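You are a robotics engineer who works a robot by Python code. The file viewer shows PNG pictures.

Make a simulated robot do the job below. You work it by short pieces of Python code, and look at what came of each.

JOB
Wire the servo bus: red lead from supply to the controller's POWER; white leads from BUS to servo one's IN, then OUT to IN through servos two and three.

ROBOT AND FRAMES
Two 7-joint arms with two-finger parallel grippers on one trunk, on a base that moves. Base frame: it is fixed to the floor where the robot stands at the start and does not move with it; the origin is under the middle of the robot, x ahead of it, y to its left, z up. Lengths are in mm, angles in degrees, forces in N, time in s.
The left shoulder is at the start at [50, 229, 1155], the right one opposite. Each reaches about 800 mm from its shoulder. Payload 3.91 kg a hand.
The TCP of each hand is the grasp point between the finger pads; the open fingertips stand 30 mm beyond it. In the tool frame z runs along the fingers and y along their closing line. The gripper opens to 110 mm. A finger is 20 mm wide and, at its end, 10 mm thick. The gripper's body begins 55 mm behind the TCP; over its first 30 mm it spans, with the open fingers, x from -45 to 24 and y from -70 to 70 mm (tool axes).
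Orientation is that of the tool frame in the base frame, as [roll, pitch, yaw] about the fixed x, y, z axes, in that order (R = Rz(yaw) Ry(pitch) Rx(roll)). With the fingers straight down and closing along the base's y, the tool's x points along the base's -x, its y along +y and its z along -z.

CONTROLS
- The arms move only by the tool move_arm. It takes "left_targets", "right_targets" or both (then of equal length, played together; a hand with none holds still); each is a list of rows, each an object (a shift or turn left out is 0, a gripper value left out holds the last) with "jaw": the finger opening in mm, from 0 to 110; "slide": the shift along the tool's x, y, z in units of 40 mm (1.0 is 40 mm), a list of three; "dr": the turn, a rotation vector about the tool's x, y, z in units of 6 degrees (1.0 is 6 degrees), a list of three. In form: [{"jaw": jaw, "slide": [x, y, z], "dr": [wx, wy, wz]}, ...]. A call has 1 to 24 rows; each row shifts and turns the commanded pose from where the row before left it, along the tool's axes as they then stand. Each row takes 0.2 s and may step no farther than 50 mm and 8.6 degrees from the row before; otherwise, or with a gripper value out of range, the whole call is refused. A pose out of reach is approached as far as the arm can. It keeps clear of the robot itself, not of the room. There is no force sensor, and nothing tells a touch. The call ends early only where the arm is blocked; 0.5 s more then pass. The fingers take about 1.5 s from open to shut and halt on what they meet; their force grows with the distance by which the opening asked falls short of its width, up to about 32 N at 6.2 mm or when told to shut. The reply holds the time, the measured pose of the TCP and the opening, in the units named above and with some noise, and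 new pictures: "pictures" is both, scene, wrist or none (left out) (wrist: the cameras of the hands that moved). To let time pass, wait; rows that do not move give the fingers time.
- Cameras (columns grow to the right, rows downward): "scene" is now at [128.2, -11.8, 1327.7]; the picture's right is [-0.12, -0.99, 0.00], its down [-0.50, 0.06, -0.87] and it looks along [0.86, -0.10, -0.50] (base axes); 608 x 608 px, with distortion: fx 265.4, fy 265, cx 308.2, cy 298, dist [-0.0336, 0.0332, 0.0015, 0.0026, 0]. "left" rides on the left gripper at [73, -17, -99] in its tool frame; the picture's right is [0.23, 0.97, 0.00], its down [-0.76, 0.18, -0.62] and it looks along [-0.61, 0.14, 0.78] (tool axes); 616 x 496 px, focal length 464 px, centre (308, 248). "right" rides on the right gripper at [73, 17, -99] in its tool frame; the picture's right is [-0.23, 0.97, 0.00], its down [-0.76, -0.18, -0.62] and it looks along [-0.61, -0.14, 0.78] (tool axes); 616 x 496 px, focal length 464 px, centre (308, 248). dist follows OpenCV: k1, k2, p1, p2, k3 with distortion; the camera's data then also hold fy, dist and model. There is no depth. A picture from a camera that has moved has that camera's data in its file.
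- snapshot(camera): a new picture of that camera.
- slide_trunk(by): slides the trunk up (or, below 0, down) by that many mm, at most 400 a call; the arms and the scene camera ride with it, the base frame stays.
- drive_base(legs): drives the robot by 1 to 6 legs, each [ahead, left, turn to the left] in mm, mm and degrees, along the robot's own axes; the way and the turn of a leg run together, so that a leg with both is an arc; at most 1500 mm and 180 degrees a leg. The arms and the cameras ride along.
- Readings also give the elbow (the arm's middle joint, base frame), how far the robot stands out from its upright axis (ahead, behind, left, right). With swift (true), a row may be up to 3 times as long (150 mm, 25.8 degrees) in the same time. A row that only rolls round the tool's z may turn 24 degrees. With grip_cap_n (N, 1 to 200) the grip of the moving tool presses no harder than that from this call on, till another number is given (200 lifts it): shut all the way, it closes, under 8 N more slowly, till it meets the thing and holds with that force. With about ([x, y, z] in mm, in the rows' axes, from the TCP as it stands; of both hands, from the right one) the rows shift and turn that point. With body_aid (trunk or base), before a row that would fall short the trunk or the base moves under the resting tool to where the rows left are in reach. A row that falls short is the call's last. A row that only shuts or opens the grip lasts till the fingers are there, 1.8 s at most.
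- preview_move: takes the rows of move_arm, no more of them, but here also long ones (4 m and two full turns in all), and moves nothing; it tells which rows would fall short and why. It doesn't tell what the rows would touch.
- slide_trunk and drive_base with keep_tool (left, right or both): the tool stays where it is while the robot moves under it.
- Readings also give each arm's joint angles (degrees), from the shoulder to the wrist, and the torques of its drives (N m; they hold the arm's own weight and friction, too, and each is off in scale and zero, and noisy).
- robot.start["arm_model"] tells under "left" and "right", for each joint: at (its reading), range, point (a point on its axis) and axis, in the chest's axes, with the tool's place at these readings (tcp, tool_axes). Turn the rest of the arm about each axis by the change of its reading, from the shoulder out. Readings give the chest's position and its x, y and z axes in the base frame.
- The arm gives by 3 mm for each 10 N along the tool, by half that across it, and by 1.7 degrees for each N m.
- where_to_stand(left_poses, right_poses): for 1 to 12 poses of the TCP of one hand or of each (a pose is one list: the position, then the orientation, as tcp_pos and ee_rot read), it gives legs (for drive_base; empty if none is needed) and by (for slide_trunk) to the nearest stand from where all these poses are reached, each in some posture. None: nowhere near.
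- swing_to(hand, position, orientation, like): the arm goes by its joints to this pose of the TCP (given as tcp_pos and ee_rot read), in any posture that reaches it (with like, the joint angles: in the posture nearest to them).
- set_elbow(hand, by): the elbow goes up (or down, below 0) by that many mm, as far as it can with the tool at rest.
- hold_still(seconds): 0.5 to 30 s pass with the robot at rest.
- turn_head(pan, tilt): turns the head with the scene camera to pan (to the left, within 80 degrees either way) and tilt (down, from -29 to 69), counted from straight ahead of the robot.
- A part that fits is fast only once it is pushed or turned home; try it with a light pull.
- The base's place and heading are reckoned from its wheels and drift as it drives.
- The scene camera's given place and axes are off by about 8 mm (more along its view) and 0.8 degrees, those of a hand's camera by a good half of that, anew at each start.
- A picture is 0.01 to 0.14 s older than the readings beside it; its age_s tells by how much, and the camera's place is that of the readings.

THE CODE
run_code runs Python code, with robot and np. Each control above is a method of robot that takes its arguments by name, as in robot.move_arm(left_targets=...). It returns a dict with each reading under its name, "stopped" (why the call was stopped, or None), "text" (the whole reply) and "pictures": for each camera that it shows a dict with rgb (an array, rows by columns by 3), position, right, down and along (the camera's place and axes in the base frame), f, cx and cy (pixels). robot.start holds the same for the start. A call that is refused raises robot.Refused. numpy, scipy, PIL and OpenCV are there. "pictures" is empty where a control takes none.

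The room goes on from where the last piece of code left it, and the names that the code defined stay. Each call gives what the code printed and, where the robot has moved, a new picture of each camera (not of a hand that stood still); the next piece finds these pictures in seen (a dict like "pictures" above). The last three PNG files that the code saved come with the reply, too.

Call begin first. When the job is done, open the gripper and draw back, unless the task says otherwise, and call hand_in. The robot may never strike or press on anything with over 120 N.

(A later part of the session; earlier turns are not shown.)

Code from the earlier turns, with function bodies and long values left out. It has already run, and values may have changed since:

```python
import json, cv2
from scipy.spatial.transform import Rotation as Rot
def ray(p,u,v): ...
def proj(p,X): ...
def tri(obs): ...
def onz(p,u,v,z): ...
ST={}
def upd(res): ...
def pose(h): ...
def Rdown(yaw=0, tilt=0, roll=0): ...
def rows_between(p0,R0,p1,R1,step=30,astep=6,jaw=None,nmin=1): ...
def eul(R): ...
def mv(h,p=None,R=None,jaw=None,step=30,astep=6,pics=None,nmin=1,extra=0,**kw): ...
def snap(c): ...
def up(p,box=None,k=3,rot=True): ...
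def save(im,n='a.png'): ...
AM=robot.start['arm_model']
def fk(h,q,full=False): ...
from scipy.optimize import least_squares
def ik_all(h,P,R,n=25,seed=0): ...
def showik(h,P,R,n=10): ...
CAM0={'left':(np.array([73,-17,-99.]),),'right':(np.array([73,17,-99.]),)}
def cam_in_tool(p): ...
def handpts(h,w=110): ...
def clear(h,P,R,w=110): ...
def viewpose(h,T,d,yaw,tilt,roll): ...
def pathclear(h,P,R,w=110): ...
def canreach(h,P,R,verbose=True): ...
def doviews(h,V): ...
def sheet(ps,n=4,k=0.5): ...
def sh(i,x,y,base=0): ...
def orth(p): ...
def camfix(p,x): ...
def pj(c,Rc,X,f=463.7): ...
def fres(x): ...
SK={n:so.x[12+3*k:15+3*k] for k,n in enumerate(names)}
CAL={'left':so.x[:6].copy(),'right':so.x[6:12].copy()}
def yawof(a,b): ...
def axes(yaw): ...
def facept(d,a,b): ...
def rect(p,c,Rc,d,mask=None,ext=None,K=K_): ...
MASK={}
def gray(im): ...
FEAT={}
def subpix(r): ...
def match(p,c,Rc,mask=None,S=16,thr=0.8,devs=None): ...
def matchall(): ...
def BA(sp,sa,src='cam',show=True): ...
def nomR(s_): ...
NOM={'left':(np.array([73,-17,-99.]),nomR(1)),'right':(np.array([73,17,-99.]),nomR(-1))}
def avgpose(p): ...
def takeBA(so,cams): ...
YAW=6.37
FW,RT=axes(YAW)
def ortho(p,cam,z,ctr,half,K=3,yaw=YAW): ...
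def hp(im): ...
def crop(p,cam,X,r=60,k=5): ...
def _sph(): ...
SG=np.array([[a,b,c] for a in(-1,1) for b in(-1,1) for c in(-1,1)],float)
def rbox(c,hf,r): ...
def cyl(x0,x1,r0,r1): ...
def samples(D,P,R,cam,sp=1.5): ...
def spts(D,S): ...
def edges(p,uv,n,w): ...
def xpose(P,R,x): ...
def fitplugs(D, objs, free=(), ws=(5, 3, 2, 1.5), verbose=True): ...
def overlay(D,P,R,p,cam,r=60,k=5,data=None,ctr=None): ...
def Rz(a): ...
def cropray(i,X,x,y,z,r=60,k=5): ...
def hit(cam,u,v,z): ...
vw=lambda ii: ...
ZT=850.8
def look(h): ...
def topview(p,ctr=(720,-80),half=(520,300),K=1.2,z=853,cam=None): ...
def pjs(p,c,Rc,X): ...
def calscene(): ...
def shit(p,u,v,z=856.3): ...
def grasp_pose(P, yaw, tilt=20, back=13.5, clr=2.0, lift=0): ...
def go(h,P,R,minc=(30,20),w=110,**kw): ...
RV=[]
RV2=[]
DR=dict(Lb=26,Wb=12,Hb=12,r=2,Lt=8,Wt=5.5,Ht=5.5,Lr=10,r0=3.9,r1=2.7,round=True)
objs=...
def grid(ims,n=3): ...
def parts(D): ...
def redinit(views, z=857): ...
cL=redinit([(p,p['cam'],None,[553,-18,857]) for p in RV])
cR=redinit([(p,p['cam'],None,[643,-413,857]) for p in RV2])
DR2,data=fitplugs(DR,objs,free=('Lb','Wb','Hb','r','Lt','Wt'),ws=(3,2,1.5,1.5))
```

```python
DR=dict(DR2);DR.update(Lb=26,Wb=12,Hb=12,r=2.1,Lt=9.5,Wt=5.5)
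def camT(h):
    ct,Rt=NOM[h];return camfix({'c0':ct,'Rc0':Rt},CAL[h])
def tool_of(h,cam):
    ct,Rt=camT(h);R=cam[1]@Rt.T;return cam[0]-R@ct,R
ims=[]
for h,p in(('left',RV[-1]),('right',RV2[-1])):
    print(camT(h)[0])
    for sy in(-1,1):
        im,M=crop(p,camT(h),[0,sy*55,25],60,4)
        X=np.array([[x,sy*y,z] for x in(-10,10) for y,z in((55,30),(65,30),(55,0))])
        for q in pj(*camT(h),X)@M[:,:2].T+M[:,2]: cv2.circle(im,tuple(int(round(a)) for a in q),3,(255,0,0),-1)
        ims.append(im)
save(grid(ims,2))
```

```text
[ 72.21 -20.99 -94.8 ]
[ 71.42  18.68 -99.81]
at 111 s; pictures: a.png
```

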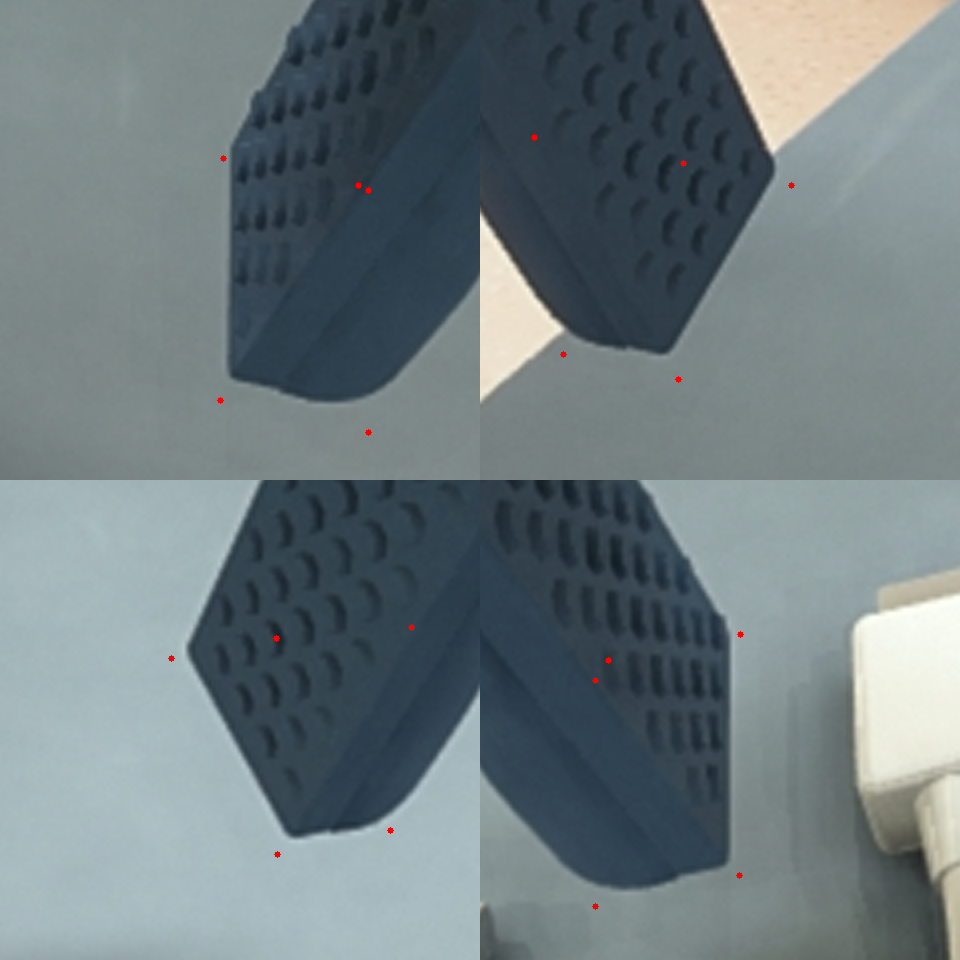

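```python
def raydir(cam,u,v):
    d=cam[1]@np.array([(u-308)/463.7,(v-248)/463.7,1]);return d/np.linalg.norm(d)
for h,p,pp in(('left',RV[-1],{-1:[(231,150),(229,378)],1:[(775-480,165),(668-480,354)]}),('right',RV2[-1],{1:[(187,650-480),(291,839-480)],-1:[(729-480,625-480),(728-480,866-480)]})):
    for sy,qs in pp.items():
        _,M=crop(p,camT(h),[0,sy*55,25],60,4)
        for q in qs:
            uv=np.linalg.solve(M[:,:2],np.array(q,float)-M[:,2]);d=raydir(camT(h),*uv);c=camT(h)[0]
            print(h,sy,uv,c+d*(sy*55-c[1])/d[1])
```

```text
left -1 [138.25 180.5 ] [ -9.52 -55.    27.97]
left -1 [138.75 123.5 ] [  9.24 -55.    27.94]
left 1 [474.25 248.75] [-9.24 55.   26.4 ]
left 1 [501.  201.5] [ 9.63 55.   26.92]
right 1 [496.25 161.5 ] [ 0.9  55.   12.82]
right 1 [470.25 114.25] [ 3.53 55.   38.55]
right -1 [133.75 236.75] [ -3.41 -55.    16.86]
right -1 [134.  176.5] [  8.14 -55.    35.06]
at 111 s; pictures: none, as the robot has not moved
```

```python
BODY={'left':[(0,320),(616,402),(616,496),(0,496)],'right':[(0,372),(616,278),(616,496),(0,496)]}
def hullmask(cam,X,m,dil=2):
    Y=(X-cam[0])@cam[1];X=X[Y[:,2]>8]
    if len(X)<3: return
    uv=np.clip(pj(*cam,X),-3000,3000);t=np.zeros_like(m);cv2.fillConvexPoly(t,cv2.convexHull(uv.astype(np.int32)),1)
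    if dil: t=cv2.dilate(t,np.ones((2*dil+1,2*dil+1),np.uint8))
    m[t>0]=0
def fingerpts(w,sy):
    return np.array([[x*a,sy*(w/2+y),z] for x in(-1,1) for a,y,z in((9.7,0,28),(9.7,10,28),(10,16,2),(10,0,-55),(11,19,-55))])
def fmask(h,w,dil=2):
    m=np.ones((496,616),np.uint8);cv2.fillPoly(m,[np.array(BODY[h],np.int32)],0)
    for sy in(-1,1): hullmask(camT(h),fingerpts(w,sy),m,dil)
    return m
def look(h):
    p=snap(h);p['hand']=h;avgpose(p);p['cam']=camfix(p,CAL[h]);p['w']=ST[h+'_gripper_width'];p['mask']=fmask(h,p['w']);p['tool']=tool_of(h,p['cam']);return p
def relmove(h,cur,tgt,jaw=None,step=10,astep=3,extra=1,**kw):
    rows=rows_between(*cur,*tgt,step,astep,jaw)+[{'slide':[0,0,0],'dr':[0,0,0]}]*extra
    res=upd(robot.move_arm(**{h+'_targets':rows},**kw))
    if res['stopped']: print('STOPPED',res['stopped'])
    return res
def perr(cur,tgt): return np.r_[tgt[0]-cur[0],np.degrees(Rot.from_matrix(tgt[1]@cur[1].T).as_rotvec())]
def ontable(D,p,P,yaw,ws=(6,4,2.5,1.5),zs=0.5):
    P=np.array([P[0],P[1],ZT+D['Hb']/2]);o=dict(P=P,R=Rz(yaw),views=[(p,p['cam'],p['mask'])],sig=[5,5,zs,1,.7,6])
    _,data=fitplugs(D,[o],ws=ws);P,R=o['fit'];print('plug',P,eul(R))
    return P,eul(R)[2],overlay(D,P,R,p,p['cam'],r=75,k=3,data=data)
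TILT=12
def gp(P,yaw,lift=0,tilt=None): return grasp_pose(P,yaw,TILT if tilt is None else tilt,back=14.5,clr=1.0,lift=lift)
PL={'left':(objs[0]['fit'][0],103.0),'right':(objs[1]['fit'][0],-77.3)}
ims=[]
for h in('left','right'):
    go(h,*gp(*PL[h],lift=25),minc=(20,20),jaw=30,extra=5)
for h in('left','right'):
    p=look(h);P,yaw,im=ontable(DR,p,*PL[h]);PL[h]=(P,yaw);ims.append(im);print(perr(p['tool'],gp(P,yaw)))
    ims.append(cv2.resize((p['rgb']*(0.5+0.5*p['mask'][...,None])).astype(np.uint8)[::-1,::-1],(559,450)))
save(grid(ims,2))
```

```text
left at [553.3 -24.3 908.2] err [-1.08  2.21 -0.02] aerr 0.53 w 29.6 q [109.6, 17.2, -120.6, 123.1, -83.0, 71.3, 14.4]
right at [ 640.9 -403.6  908.3] err [-0.35  1.23  0.08] aerr 0.47 w 30.7 q [102.8, 66.8, -117.5, 128.8, 77.0, -84.8, 147.5]
n 162 med res px 0.17 dx [array([ 0.92,  0.67,  0.44, -0.37, -0.37, -0.26])] sd [0.26 0.06 0.28 0.48 0.43 0.13]
plug [548.85  -5.55 857.24] [ -0.37  -0.37 102.74]
[  0.79  -0.66 -25.32  -0.01  -0.05  -0.74]
n 165 med res px 0.16 dx [array([-1.42,  0.4 ,  0.26,  1.05, -0.15,  0.04])] sd [0.28 0.05 0.32 0.47 0.45 0.11]
plug [ 645.88 -423.59  857.06] [  1.05  -0.15 -77.26]
[ -0.12  -0.19 -24.13   0.32   0.19  -0.21]
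at 114 s; pictures: scene, right, left, a.png
```

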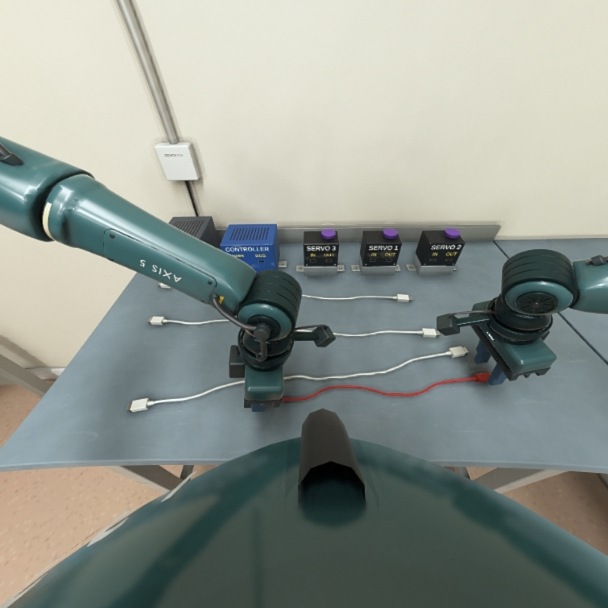

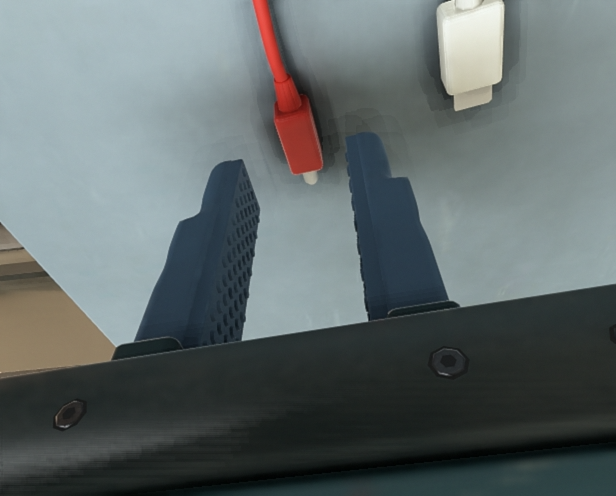

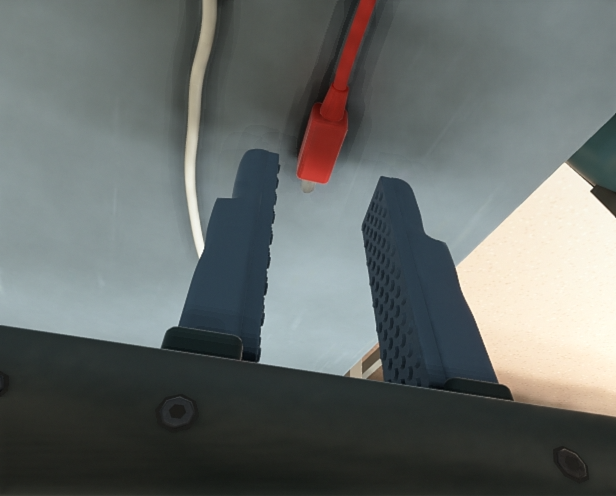

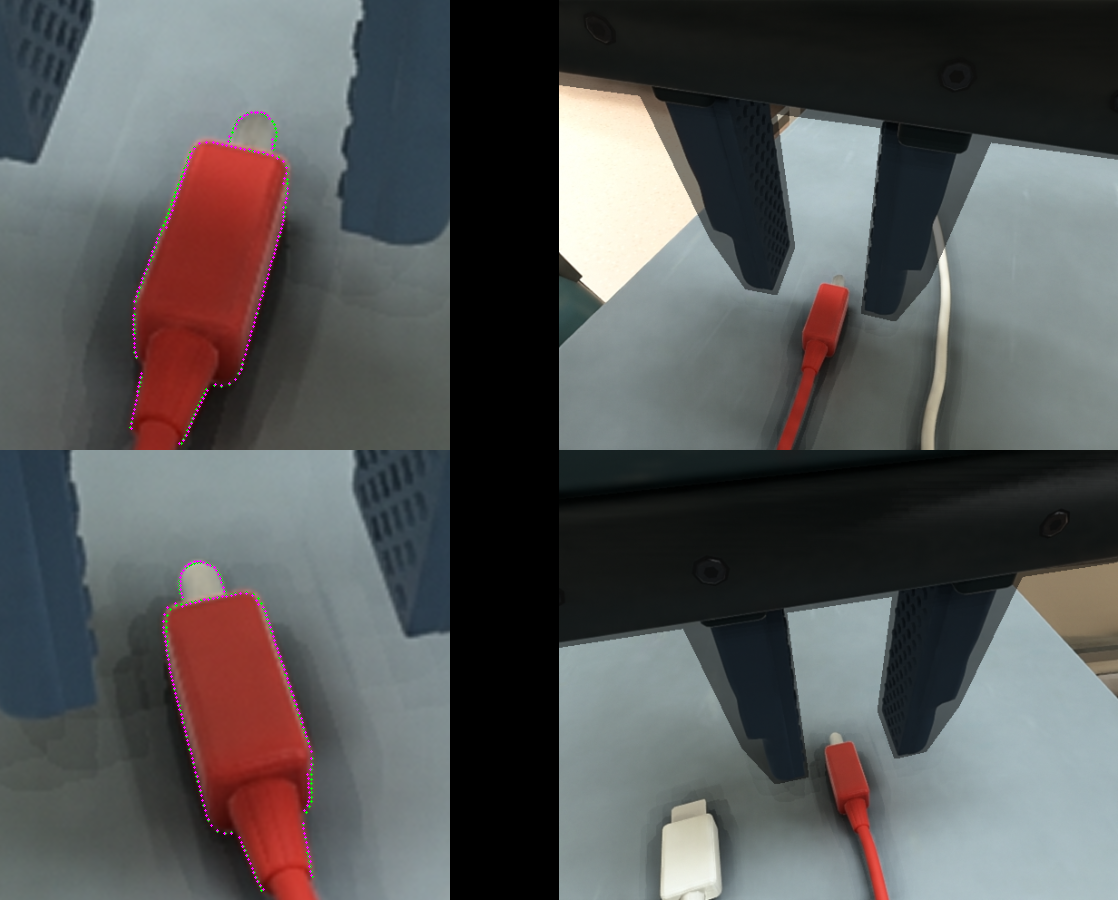

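```python
def descend(h,D,lifts=(7,0),tilt=None):
    P,yaw=PL[h]
    for lf in lifts:
        p=look(h);P,yaw,im=ontable(D,p,P,yaw,ws=(4,2.5,1.5))
        relmove(h,p['tool'],gp(P,yaw,lf,tilt),step=6,extra=2)
    p=look(h);P,yaw,im=ontable(D,p,P,yaw,ws=(4,2.5,1.5));PL[h]=(P,yaw)
    print(h,'left to go',perr(p['tool'],gp(P,yaw,0,tilt)),'plug in tool',p['tool'][1].T@(P-p['tool'][0]),'tq',ST[h+'_joint torques'])
    return p,im
ims=[];PRE={}
for h in('left','right'):
    PRE[h],im=descend(h,DR);ims.append(im)
save(grid(ims,2))
```

```text
n 160 med res px 0.16 dx [array([ 0.  , -0.01,  0.44, -0.26, -0.39, -0.02])] sd [0.26 0.06 0.29 0.48 0.43 0.13]
plug [548.86  -5.55 857.24] [ -0.26  -0.39 102.73]
n 157 med res px 0.20 dx [array([ 0.13, -0.06,  0.82,  0.26, -0.71, -0.1 ])] sd [0.27 0.06 0.25 0.47 0.41 0.13]
plug [548.89  -5.41 857.62] [  0.26  -0.71 102.63]
n 164 med res px 0.18 dx [array([-0.63, -0.18,  0.32,  0.06, -0.08,  0.04])] sd [0.27 0.05 0.23 0.44 0.37 0.11]
plug [549.2   -5.98 857.12] [  0.06  -0.08 102.66]
left left to go [ 1.29 -0.97  0.74 -0.08 -0.11  0.19] plug in tool [-13.76  -1.02  28.89] tq [10.86, -0.09, 3.95, 0.62, -0.01, 0.33, -0.05]
n 162 med res px 0.15 dx [array([ 0.05, -0.07,  0.16,  1.3 , -0.07, -0.09])] sd [0.28 0.05 0.32 0.48 0.44 0.11]
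plug [ 645.83 -423.66  856.96] [  1.3   -0.07 -77.36]
n 164 med res px 0.16 dx [array([-0.11,  0.36,  0.3 ,  1.01, -0.17,  0.13])] sd [0.28 0.06 0.28 0.48 0.42 0.11]
plug [ 646.16 -423.47  857.1 ] [  1.01  -0.17 -77.23]
n 166 med res px 0.16 dx [array([ 0.4 , -0.64,  0.19,  0.84,  0.15, -0.09])] sd [0.26 0.05 0.23 0.44 0.4  0.12]
plug [ 645.63 -423.99  856.99] [  0.84   0.15 -77.32]
right left to go [ 0.3  -0.5  -0.05 -0.13 -0.17  0.18] plug in tool [-15.45   0.31  30.09] tq [7.08, -0.45, 5.81, 1.17, -0.1, -0.16, -0.04]
at 118 s; pictures: scene, right, left, a.png
```

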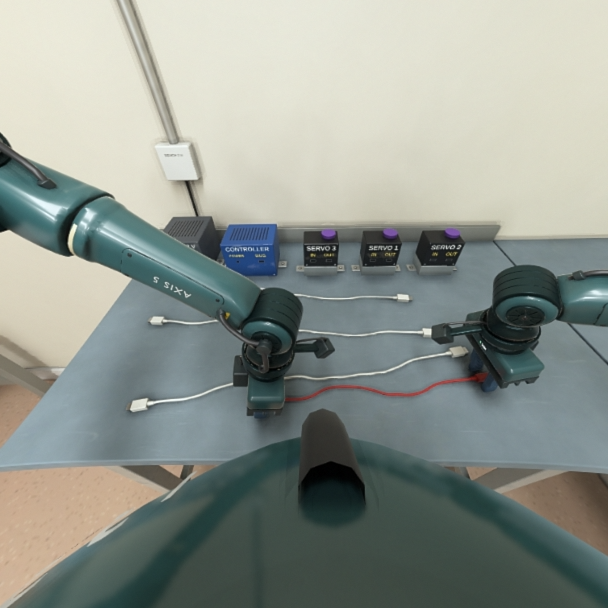

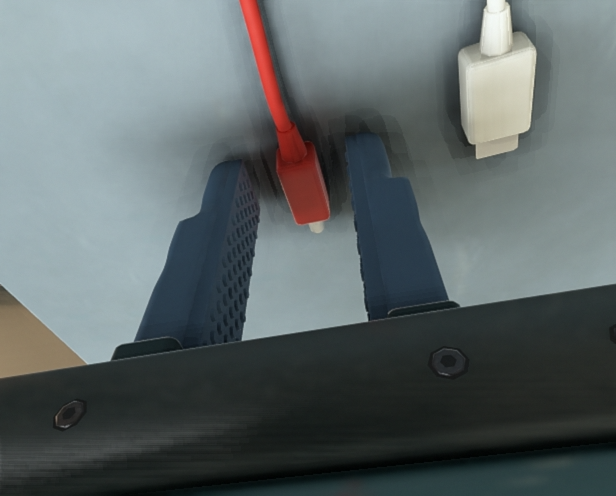

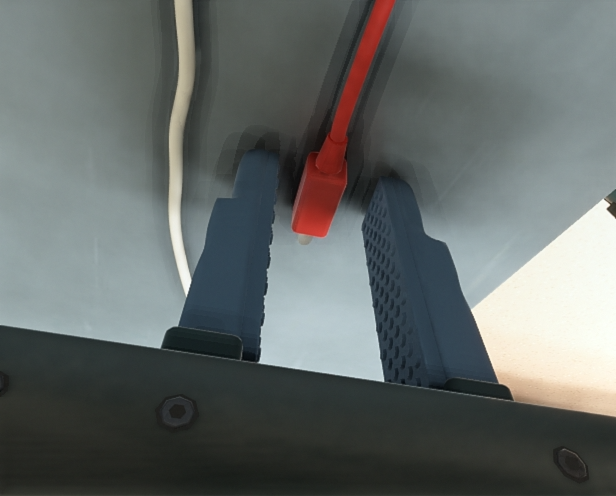

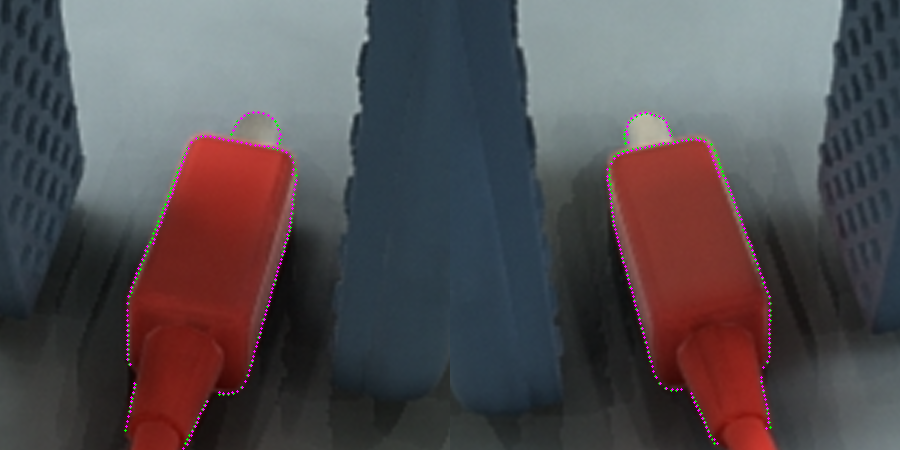

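```python
Z={'slide':[0,0,0],'dr':[0,0,0]}
relmove('left',PRE['left']['tool'],gp(*PL['left']))
def jaws(d,n=2,**kw):
    a={h+'_targets':[dict(Z,jaw=float(j))]+[Z]*n for h,j in d.items()}
    res=upd(robot.move_arm(**a,**kw));print('widths',ST['left_gripper_width'],ST['right_gripper_width'],res['stopped']);return res
jaws({'left':17,'right':17},0);jaws({'left':0,'right':0})
CL={h:look(h) for h in('left','right')}
def mv2(tl,tr,step=20,astep=5,extra=1,nmin=1,cur=None,**kw):
    T={'left':tl,'right':tr};cur=cur or {h:pose(h) for h in T};n=nmin
    for h in T: n=max(n,len(rows_between(*cur[h],np.array(T[h][0],float),T[h][1],step,astep)))
    rows={h:rows_between(*cur[h],np.array(T[h][0],float),T[h][1],1e9,1e9,nmin=n)+[Z]*extra for h in T}
    for i in range(0,n+extra,24):
        res=upd(robot.move_arm(left_targets=rows['left'][i:i+24],right_targets=rows['right'][i:i+24],**kw))
        if res['stopped']: print('STOPPED',res['stopped']);break
    for h in T: print(h,pose(h)[0],'err',perr(pose(h),(np.array(T[h][0],float),T[h][1])),'w',ST[h+'_gripper_width'],ST[h+'_joint angles'])
    return res
mv2(*[(pose(h)[0]+[0,0,30],pose(h)[1]) for h in('left','right')],step=8)
LI={h:look(h) for h in('left','right')}
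IH={}
def inhand(h,D,p,init=None,sig=(2,1,2,1,3,1),ws=(4,2.5,1.5,1.5)):
    if init is None: init=IH[h]
    o=dict(P=init[0],R=init[1],views=[(p,camT(h),p['mask'])],sig=sig);_,data=fitplugs(D,[o],ws=ws);P,R=o['fit']
    print(h,'in hand',P,'rel',eul(Rdown(0,TILT)@R));return (P,R),overlay(D,P,R,p,camT(h),r=75,k=3,data=data)
ims=[]
for h in('left','right'):
    Pt,Rt=PRE[h]['tool'];P=Rt.T@(PL[h][0]-Pt);P[1]=0
    ih,im=inhand(h,DR,CL[h],(P,Rdown(0,TILT).T));ims.append(im)
    IH[h],im=inhand(h,DR,LI[h],ih);ims.append(im)
save(grid(ims,2))
```

```text
widths 16.6 17.2 None
widths 10.6 10.8 None
left [556.3 -26.8 913.5] err [-3.3  1.1 -0.9  0.   0.   0. ] w 10.6 [111.1, 17.8, -119.8, 123.2, -81.3, 71.5, 12.8]
right [ 640.6 -403.8  913.9] err [-0.7  0.3 -0.8  0.   0.   0. ] w 10.8 [106.4, 66.6, -119.1, 129.1, 79.6, -85.5, 147.4]
n 36 med res px 0.13 dx [array([-0.16,  0.3 ,  1.03, -0.33,  0.99,  0.56])] sd [0.88 0.28 0.64 0.92 1.62 0.52]
left in hand [-13.82   0.3   27.85] rel [-0.32  1.    0.56]
n 32 med res px 0.07 dx [array([ 1.11,  0.08, -1.07,  0.15,  1.15, -0.1 ])] sd [0.98 0.29 0.7  0.94 1.59 0.47]
left in hand [-14.66   0.39  29.14] rel [-0.18  2.15  0.45]
n 39 med res px 0.20 dx [array([-0.67,  0.39,  0.13,  0.02,  2.53,  0.55])] sd [1.   0.22 0.79 0.95 1.78 0.33]
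right in hand [-14.82   0.39  29.83] rel [0.03 2.53 0.55]
n 37 med res px 0.05 dx [array([ 1.13, -0.33, -0.99, -0.08,  0.79, -0.34])] sd [1.02 0.22 0.73 0.96 1.6  0.3 ]
right in hand [-15.66   0.07  31.07] rel [-0.07  3.32  0.21]
at 122 s; pictures: scene, right, left, a.png
```

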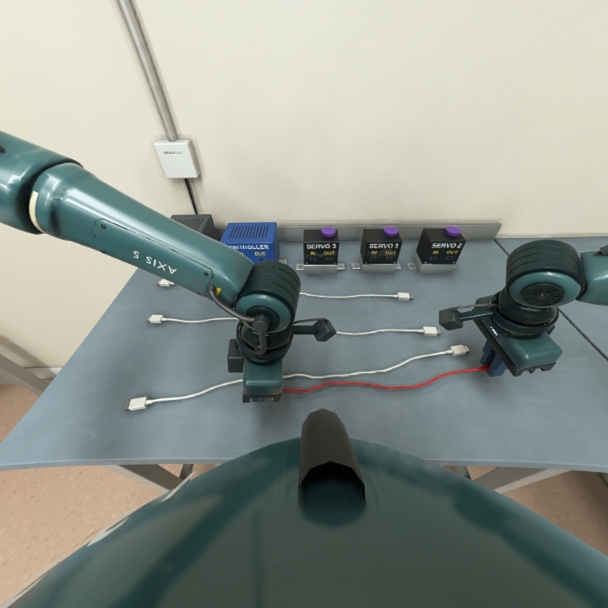

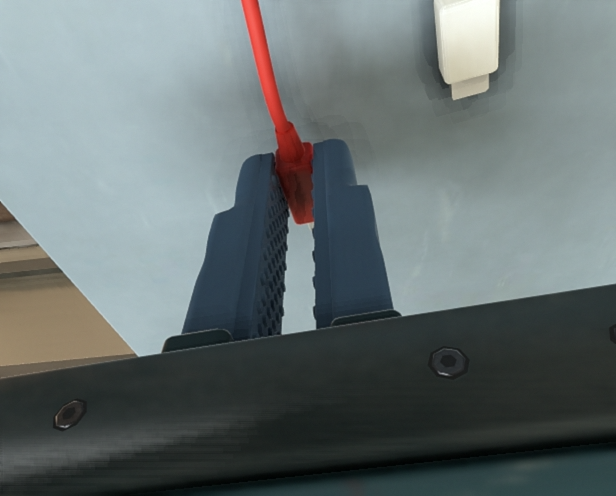

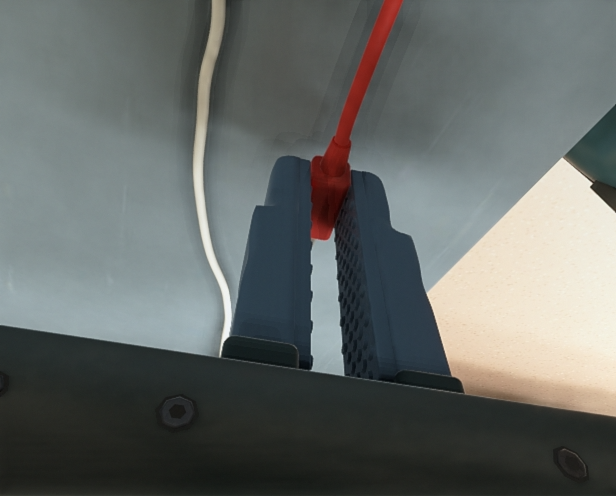

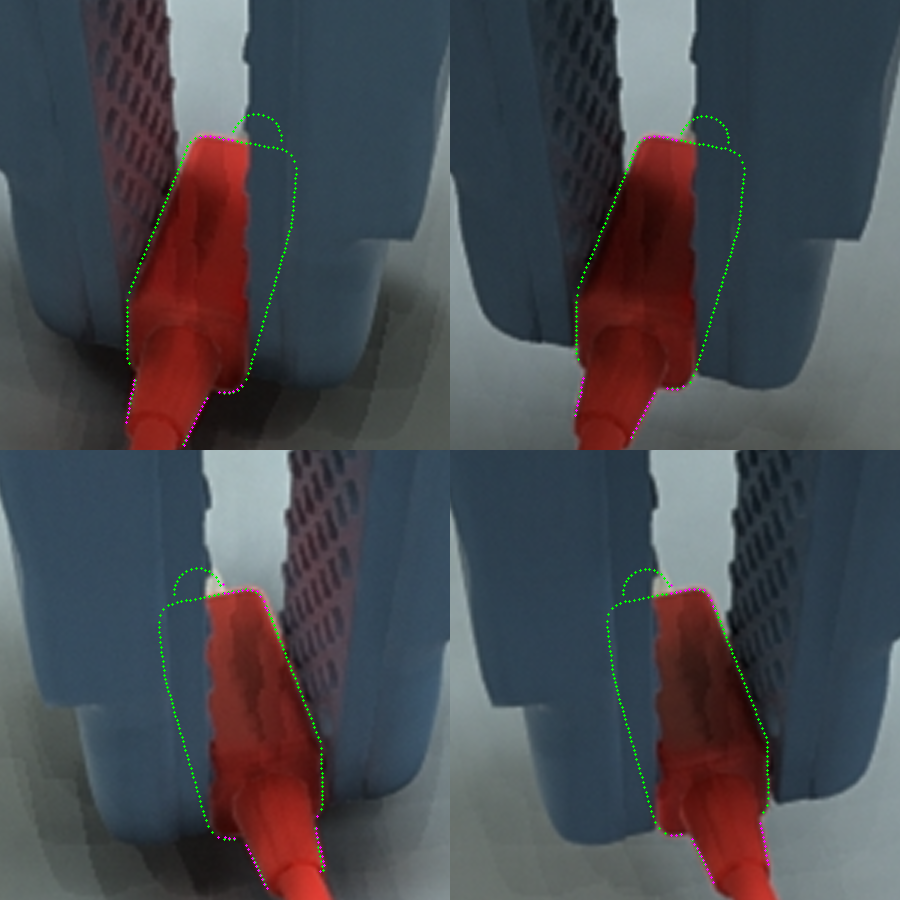

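```python
def spheres(h,P,R):
    S=[([0,0,z],16) for z in(20,0,-20,-40)]+[([-10,y,-78],38) for y in(-45,-15,15,45)]+[([0,0,z],48) for z in(-120,-160,-195)]+[(CAM0[h][0]+[8,0,-10],32),(CAM0[h][0]*[.6,.6,1.25],25)]
    return np.array([P+R@np.array(c,float) for c,r in S]),np.array([r for c,r in S])
def gap(tl,tr):
    a,ra=spheres('left',*tl);b,rb=spheres('right',*tr)
    return (np.linalg.norm(a[:,None]-b[None],axis=2)-ra[:,None]-rb[None]).min()
def interp(a,b,t): return a[0]+(np.array(b[0])-a[0])*t,a[1]@Rot.from_rotvec(Rot.from_matrix(a[1].T@b[1]).as_rotvec()*t).as_matrix()
def rear(T): return T[0]+T[1]@np.array([21,0,37.])
def check2(seq,w=20):
    cur=(pose('left'),pose('right'));RL=[];RR=[]
    for tl,tr in seq:
        ts=np.linspace(0,1,11);I=[(interp(cur[0],tl,t),interp(cur[1],tr,t)) for t in ts]
        print('gap',round(min(gap(*i) for i in I)),'span',[round(np.linalg.norm(rear(a)-rear(b))) for a,b in I[::2]],'clear',np.min([clear('left',*a,w) for a,b in I],0),np.min([clear('right',*b,w) for a,b in I],0))
        n=max(len(rows_between(*cur[0],*tl,60,12)),len(rows_between(*cur[1],*tr,60,12)))
        RL+=rows_between(*cur[0],*tl,1e9,1e9,nmin=n);RR+=rows_between(*cur[1],*tr,1e9,1e9,nmin=n);cur=(tl,tr)
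    print(len(RL),robot.preview_move(left_targets=RL[:24],right_targets=RR[:24])['text'])
seq=[(gp([560,10],90,120),gp([655,-400],-60,120)),(gp([680,200],60,130),gp([670,-170],-40,130)),(gp([770,265],25,110),gp([665,25],-28,110)),(gp([770,265],25,70),gp([665,25],-28,10))]
check2(seq)
```

```text
gap 112 span [361, 360, 359, 358, 357, 356] clear [ 34 265] [ 34 218]
gap 99 span [356, 346, 338, 331, 325, 320] clear [124 132] [124 188]
gap 51 span [320, 299, 280, 263, 247, 234] clear [114  91] [114 181]
gap 51 span [234, 235, 236, 237, 239, 242] clear [74 65] [ 14 181]
12 every row is in reach
at 122 s; pictures: scene
```

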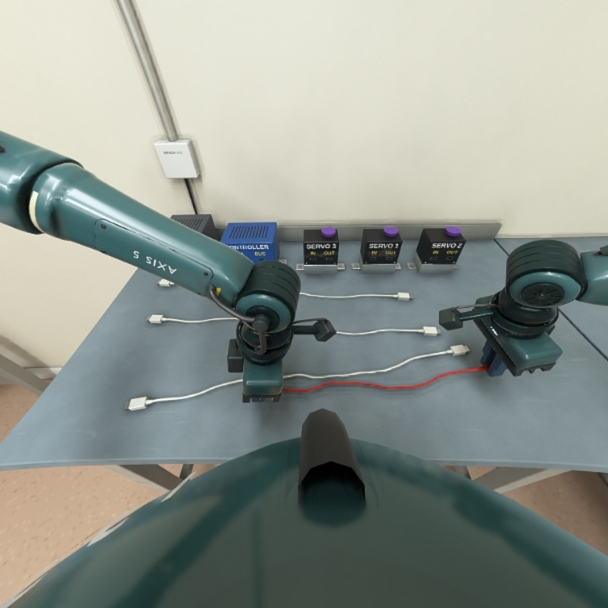

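```python
seq=[(gp([560,-5],92,130),gp([655,-395],-62,130)),(gp([680,190],60,140),gp([670,-155],-42,140)),(gp([770,265],25,110),gp([665,25],-28,110))]
check2(seq)
for tl,tr in seq:
    if mv2(tl,tr,step=20,astep=4)['stopped']: break
```

```text
gap 91 span [361, 356, 351, 346, 341, 336] clear [ 34 267] [ 34 217]
gap 74 span [336, 325, 315, 307, 300, 294] clear [134 133] [134 185]
gap 51 span [294, 279, 265, 253, 242, 234] clear [114  91] [114 181]
9 every row is in reach
left [ 557.6  -25.4 1012.2] err [ 3.12 -0.32  1.02 -0.51  0.28  0.16] w 10.6 [120.6, 21.7, -109.7, 124.0, -70.2, 81.4, -1.9]
right [ 642.1 -378.1 1013.7] err [ 3.16  1.41 -0.48 -0.22 -0.01 -0.42] w 10.8 [116.8, 64.4, -110.2, 130.8, 92.6, -93.9, 133.0]
left [ 670.1  172.8 1022.6] err [-0.47 -0.76  0.62  0.15  0.25 -0.14] w 10.6 [120.2, 51.9, -117.7, 110.8, -85.6, 84.0, -72.7]
right [ 657.5 -138.7 1022. ] err [-2.91 -2.42  1.22 -0.51  0.46  0.05] w 10.8 [110.3, 18.2, -101.3, 108.2, 98.4, -88.2, 137.1]
left [753.2 254.  992.1] err [-1.99  2.24  1.12  0.22 -0.01  0.04] w 10.7 [110.3, 52.9, -115.7, 88.3, -86.7, 73.5, -128.9]
right [647.1  33.7 993. ] err [-0.41  1.04  0.22  0.52 -0.28  0.12] w 10.8 [103.6, -13.2, -100.6, 75.6, 96.7, -87.4, 122.8]
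at 130 s; pictures: scene, right, left
```

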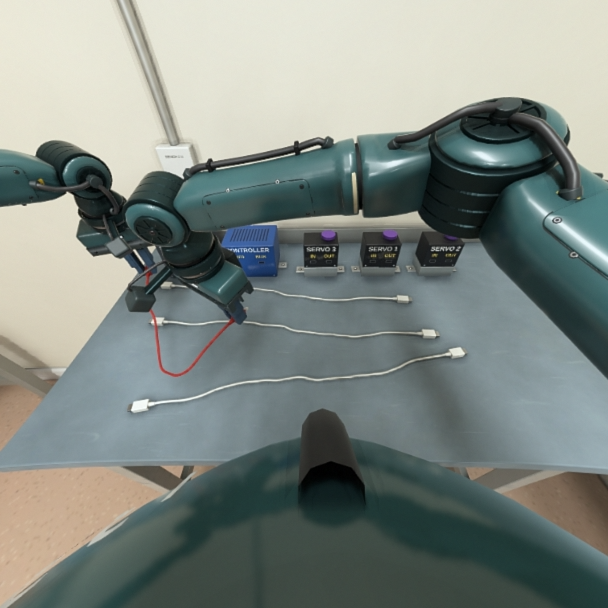

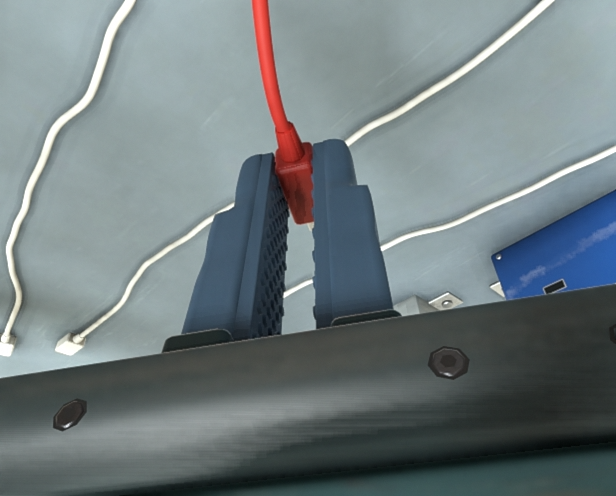

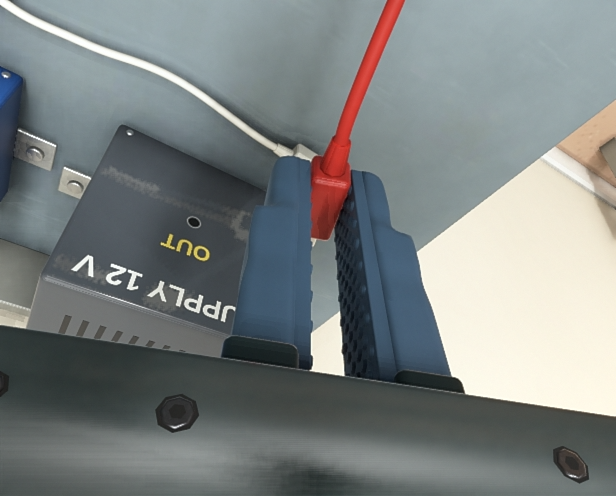

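```python
mv2(gp([785,262],20,70),gp([668,25],-32,14),step=15)
def putdown(h,P,yaw,jaw=32,lift=0.8,tilt=None):
    for lf in(5,lift):
        p=look(h);relmove(h,p['tool'],gp(P,yaw,lf,tilt),step=5,extra=2)
    p=look(h);print(perr(p['tool'],gp(P,yaw,0,tilt)))
    jaws({h:jaw},1);return look(h)
p=putdown('right',[668,25],-32)
mv('right',pose('right')[0]+[0,0,45],step=10)
p2=look('right')
save(np.hstack([up(p,k=1),up(p2,k=1)]))
```

```text
left [763.8 255.5 953.4] err [ 1.71 -0.59 -0.18 -0.14 -0.48 -0.06] w 10.7 [105.2, 51.0, -116.0, 84.8, -87.8, 68.9, -134.5]
right [649.6  35.9 898.5] err [ 0.81  0.09 -1.28 -0.06  0.27  0.06] w 10.8 [94.2, -15.6, -108.8, 72.9, 89.9, -79.4, 128.4]
[-0.25  0.33 -0.92  0.34  0.28  0.09]
widths 10.6 31.8 None
right at [650.2  33.7 926.3] err [-0.2 -2.  -2.1] aerr 0.00 w 31.8 q [95.7, -14.8, -106.2, 73.8, 90.5, -82.3, 128.0]
at 136 s; pictures: scene, right, left, a.png
```

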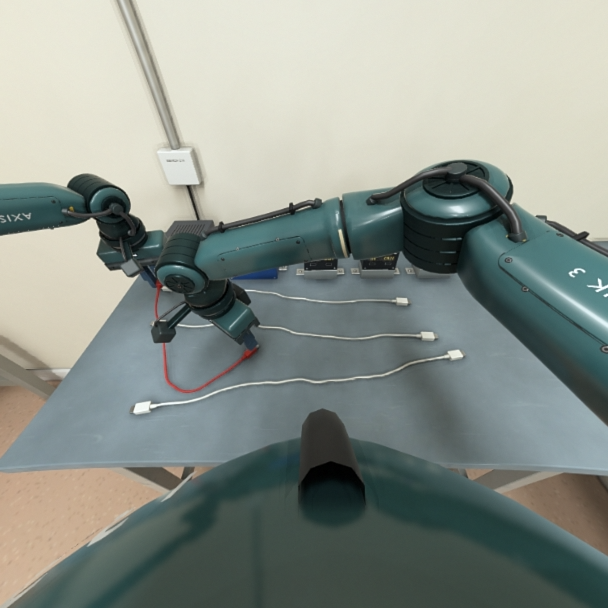

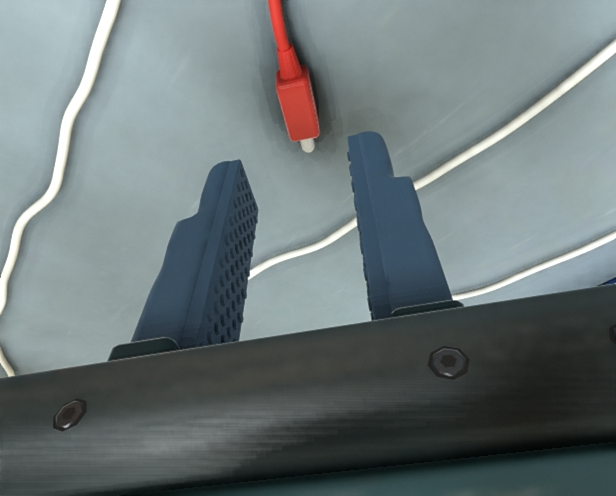

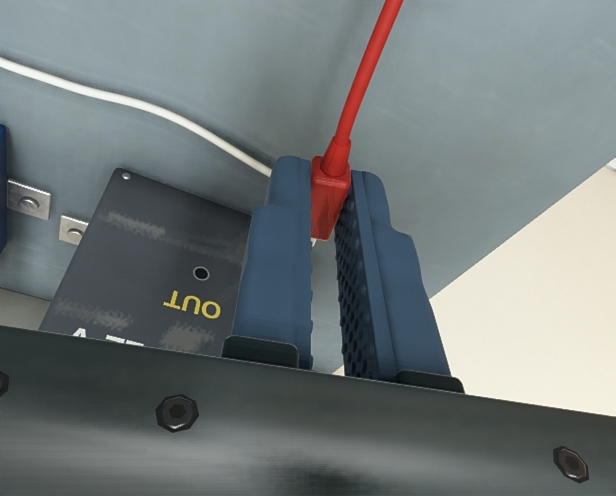

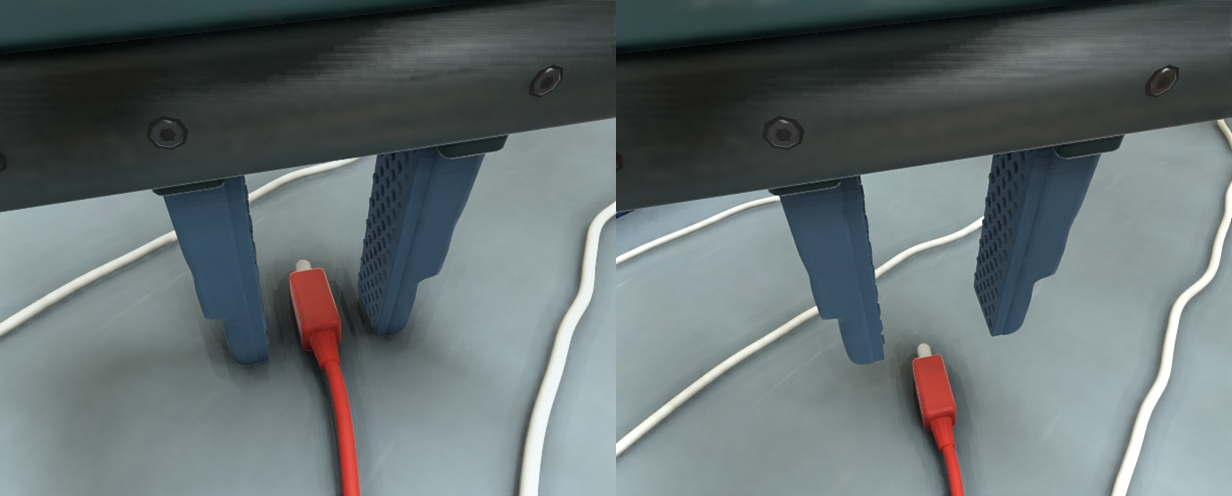

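```python
def ins_pose(h,sock,back,ih=None,roll=0):
    # tool pose that puts the plug body's front face "back" mm before the socket
    P,R=ih or IH[h];Rw=Rz(YAW)@Rot.from_euler('x',roll,degrees=True).as_matrix();Rt=Rw@R.T
    return SK[sock]-FW*back-Rt@P,Rt
IH['left']=(np.array([-13.8,0.2,28.2]),Rdown(0,TILT).T)
def ikq(h,P,R,q0=None):
    rg=np.array(AM[h]['range']);q0=np.clip(np.array(ST[h+'_joint angles'] if q0 is None else q0,float),rg[:,0]+1,rg[:,1]-1)
    def f(q):
        p,r=fk(h,q);return np.r_[p-P,200*Rot.from_matrix(R.T@r).as_rotvec(),0.01*(q-q0)]
    so=least_squares(f,q0,bounds=(rg[:,0],rg[:,1]),max_nfev=60)
    return so.x,np.linalg.norm(so.fun[:6]),np.minimum(so.x-rg[:,0],rg[:,1]-so.x).min()
def spheres(h,P,R,w=None):
    w=ST[h+'_gripper_width'] if w is None else w
    S=[([0,sy*(w/2+6),z],13) for z in(20,0,-20,-40) for sy in(-1,1)]+[([-10,y,-78],38) for y in(-45,-15,15,45)]+[([0,0,z],48) for z in(-120,-160,-195)]+[(CAM0[h][0]+[8,0,-10],32),(CAM0[h][0]*[.6,.6,1.25],25)]
    return np.array([P+R@np.array(c,float) for c,r in S]),np.array([r for c,r in S])
def gap(tl,tr,wl=None,wr=None):
    a,ra=spheres('left',*tl,wl);b,rb=spheres('right',*tr,wr)
    return (np.linalg.norm(a[:,None]-b[None],axis=2)-ra[:,None]-rb[None]).min()
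def obs_search(ho,sock,yaws,tilts=(30,40,50),ds=(240,270,300),w=90):
    hi='left' if ho=='right' else 'right';T=SK[sock]-FW*10
    for yaw in yaws:
        for tilt in tilts:
            for d in ds:
                P,R=viewpose(ho,T,d,yaw,tilt,0);c=clear(ho,P,R,w)
                g=min(gap(*((ins_pose(hi,sock,b),(P,R),None,w) if hi=='left' else ((P,R),ins_pose(hi,sock,b),w,None))) for b in(0,40))
                q,e,m=ikq(ho,P,R);v=T-(P+R@CAM0[ho][0])
                if g>20 and min(c)>20 and e<1: print(yaw,tilt,d,np.round(P),'clear',c,'gap',round(g),'margin',round(m),'view az %.0f el %.0f'%(np.degrees(np.arctan2(v[1],v[0]))-YAW,np.degrees(np.arcsin(-v[2]/np.linalg.norm(v)))))
print(ins_pose('left','sup',0)[0],ikq('left',*ins_pose('left','sup',-3)))
obs_search('right','sup',(55,65,75))
```

```text
[847.79 251.47 925.76] (array([  93.68,   34.95, -110.17,   54.67,  -80.58,   65.7 , -162.21]), np.float64(0.003924456811236887), np.float64(9.785913593129465))
55 40 300 [746. 130. 961.] clear (84, 79) gap 32 margin 12 view az 41 el 17
55 50 270 [761. 145. 928.] clear (53, 60) gap 27 margin 6 view az 41 el 7
55 50 300 [741. 123. 931.] clear (57, 82) gap 52 margin 11 view az 41 el 7
65 30 270 [789. 146. 975.] clear (96, 34) gap 21 margin 1 view az 51 el 27
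65 30 300 [775. 124. 989.] clear (110, 51) gap 36 margin 10 view az 51 el 27
65 40 270 [784. 136. 952.] clear (75, 38) gap 33 margin 12 view az 51 el 17
65 40 300 [769. 112. 961.] clear (84, 56) gap 57 margin 18 view az 51 el 17
65 50 240 [797. 155. 924.] clear (49, 22) gap 26 margin 10 view az 51 el 7
65 50 270 [782. 130. 928.] clear (53, 40) gap 52 margin 15 view az 51 el 7
65 50 300 [766. 105. 931.] clear (57, 59) gap 76 margin 11 view az 51 el 7
75 30 300 [798. 112. 989.] clear (110, 28) gap 42 margin 9 view az 61 el 27
75 40 300 [795.  99. 961.] clear (84, 32) gap 62 margin 19 view az 61 el 17
75 50 300 [793.  91. 931.] clear (57, 34) gap 82 margin 25 view az 61 el 7
at 136 s; pictures: none, as the robot has not moved
```

```python
def go(h,P,R,minc=(30,20),w=None,mingap=15,**kw):
    w=max(ST[h+'_gripper_width'],kw.get('jaw') or 0) if w is None else w
    P=np.array(P,float);c=pathclear(h,P,R,w)
    if c[0]<minc[0] or c[1]<minc[1]: print('NOT CLEAR',c);return False
    o=pose('left' if h=='right' else 'right')
    g=min((gap(interp(pose(h),(P,R),t),o,w,None) if h=='left' else gap(o,interp(pose(h),(P,R),t),None,w)) for t in np.linspace(0,1,12))
    if g<mingap: print('HANDS TOO NEAR',g);return False
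    if not canreach(h,P,R): return False
    return not mv(h,P,R,**kw)['stopped']
ok=go('right',[700,30,990],Rdown(20,25),jaw=90)
ok=ok and go('right',*viewpose('right',SK['sup']-FW*10,280,65,42,0),jaw=90)
ok=ok and go('left',*ins_pose('left','sup',32),minc=(30,10),step=12,extra=2)
pl=look('left');pr=look('right')
def localize(p,S=24,thr=0.75,devs=None,extra_mask=None,verbose=True):
    cam=p['cam0']=p.get('cam0',p['cam']);mask=p['mask'] if extra_mask is None else p['mask']&extra_mask
    for it in range(2):
        m=match(p,*cam,mask,S=S if it==0 else 8,thr=thr,devs=devs)
        if not m: print('no features');return None
        X=np.array([FEAT[k] for k in m]);uv=np.array(list(m.values()));c0,R0=p['cam0']
        cf=lambda x:(c0+x[:3],Rot.from_rotvec(np.radians(x[3:])).as_matrix()@R0)
        so=least_squares(lambda x:np.r_[((pj(*cf(x),X)-uv)/0.15).ravel(),x[:3]/1.0,x[3:]/0.08],np.zeros(6),loss='soft_l1',f_scale=1.5)
        cam=cf(so.x)
    if verbose: print(p['hand'],'loc',[k[0]+k[1] for k in m],'res %.2f'%(0.15*np.sqrt(np.mean(so.fun[:-6]**2))),so.x)
    p['cam']=cam;p['tool']=tool_of(p['hand'],cam);p['m']=m;return cam
localize(pl);localize(pr)
save(np.hstack([up(pl,k=1),up(pr,k=1)]))
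```

```text
right at [700.8  32.  991.3] err [0.8 2.  1.3] aerr 0.28 w 90.1 q [104.6, -4.1, -104.3, 86.6, 80.4, -70.6, 81.6]
right at [779.4 124.2 948.1] err [ 0.84 -2.49 -1.84] aerr 0.41 w 90.1 q [87.8, -7.3, -100.7, 60.7, 82.1, -38.4, 16.4]
left at [814.1 247.9 924.9] err [-1.88 -0.02 -0.86] aerr 0.37 w 10.6 q [97.3, 42.6, -112.4, 69.6, -83.6, 64.7, -155.1]
left loc ['supk2', 'conk1'] res 0.03 [-0.09 -0.45  0.42 -0.03 -0.01  0.01]
right loc ['supsup', 'supt1', 'supt2', 'supt3', 'supt4', 'supk1', 'supk2', 'conpow', 'conk1'] res 0.08 [-0.65  0.35  1.28 -0.01 -0.   -0.03]
at 142 s; pictures: scene, right, left, a.png
```

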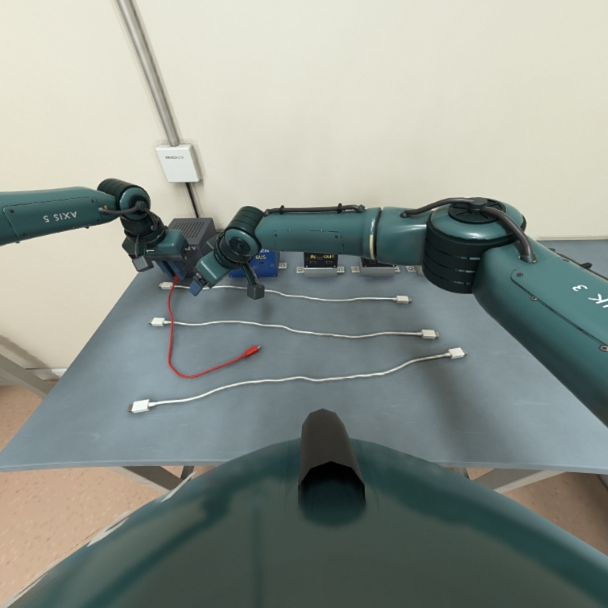

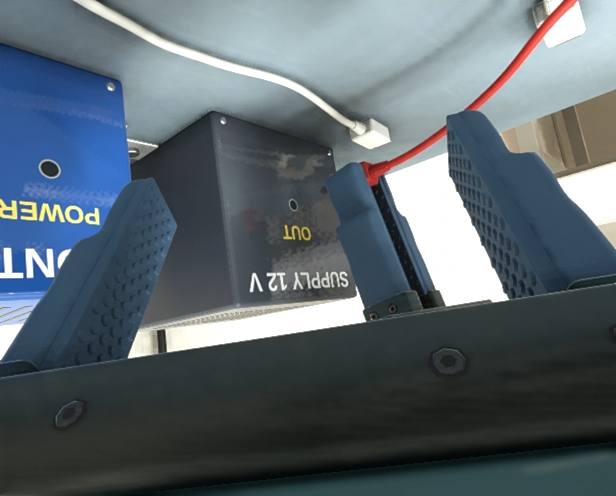

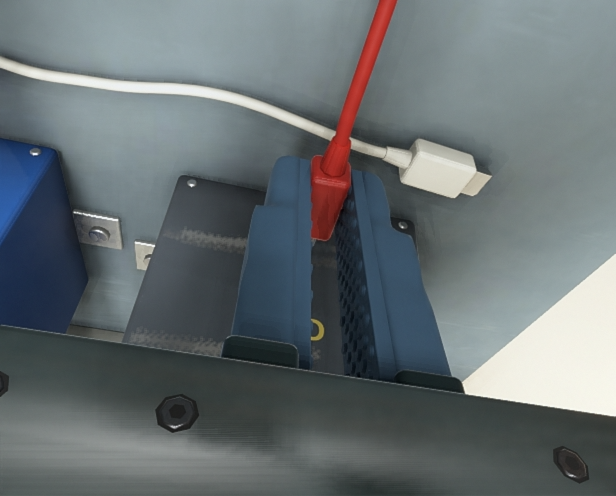

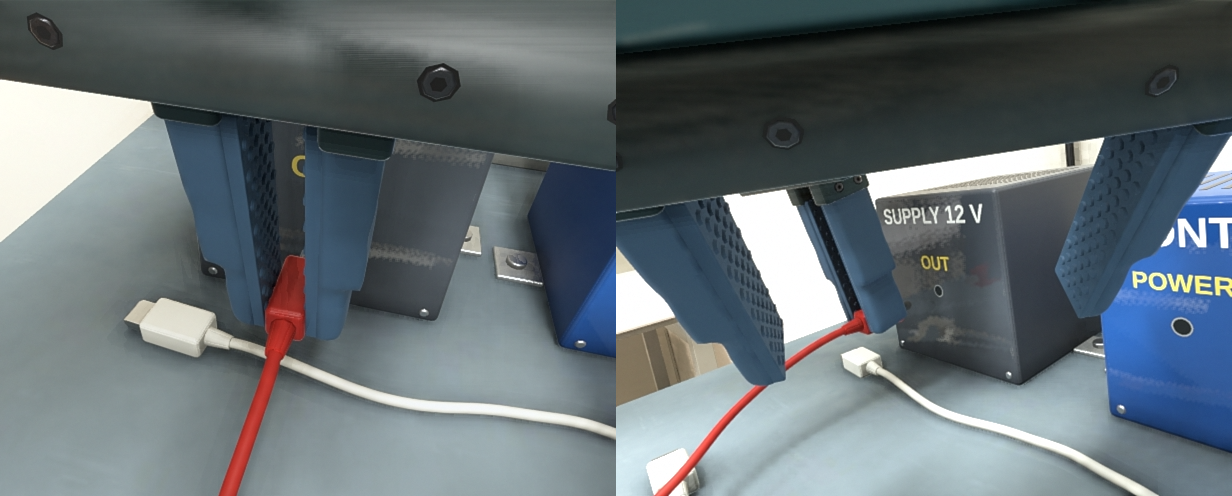

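```python
ok=go('left',*ins_pose('left','sup',70),minc=(30,10),step=12,mingap=5)
ok=ok and go('right',*viewpose('right',SK['sup']-FW*50,270,80,42,0),jaw=90,extra=2)
pl=look('left');pr=look('right');localize(pl);localize(pr)
def plugW(p,ih): return p['tool'][0]+p['tool'][1]@ih[0],p['tool'][1]@ih[1]
P,R=plugW(pl,IH['left'])
save(grid([overlay(DR,P,R,pl,pl['cam'],r=75,k=4),overlay(DR,P,R,pr,pr['cam'],r=50,k=6)],2))
```

```text
left at [777.9 243.1 925.4] err [-0.32 -0.6  -0.36] aerr 0.31 w 10.6 q [99.6, 49.0, -113.5, 81.4, -87.3, 64.4, -149.1]
right at [776.4 116.7 948.6] err [-0.59  1.27  1.29] aerr 0.25 w 90.1 q [83.3, -5.5, -92.7, 56.7, 95.1, -43.7, -14.3]
left loc ['supk2', 'conk1'] res 0.03 [ 0.69  0.06  0.33 -0.02 -0.02  0.02]
right loc ['supsup', 'supt1', 'supt2', 'supt3', 'supt4', 'supk1', 'supk2', 'conk1'] res 0.17 [-1.17  0.05  1.14 -0.08 -0.04 -0.11]
at 144 s; pictures: scene, right, left, a.png
```

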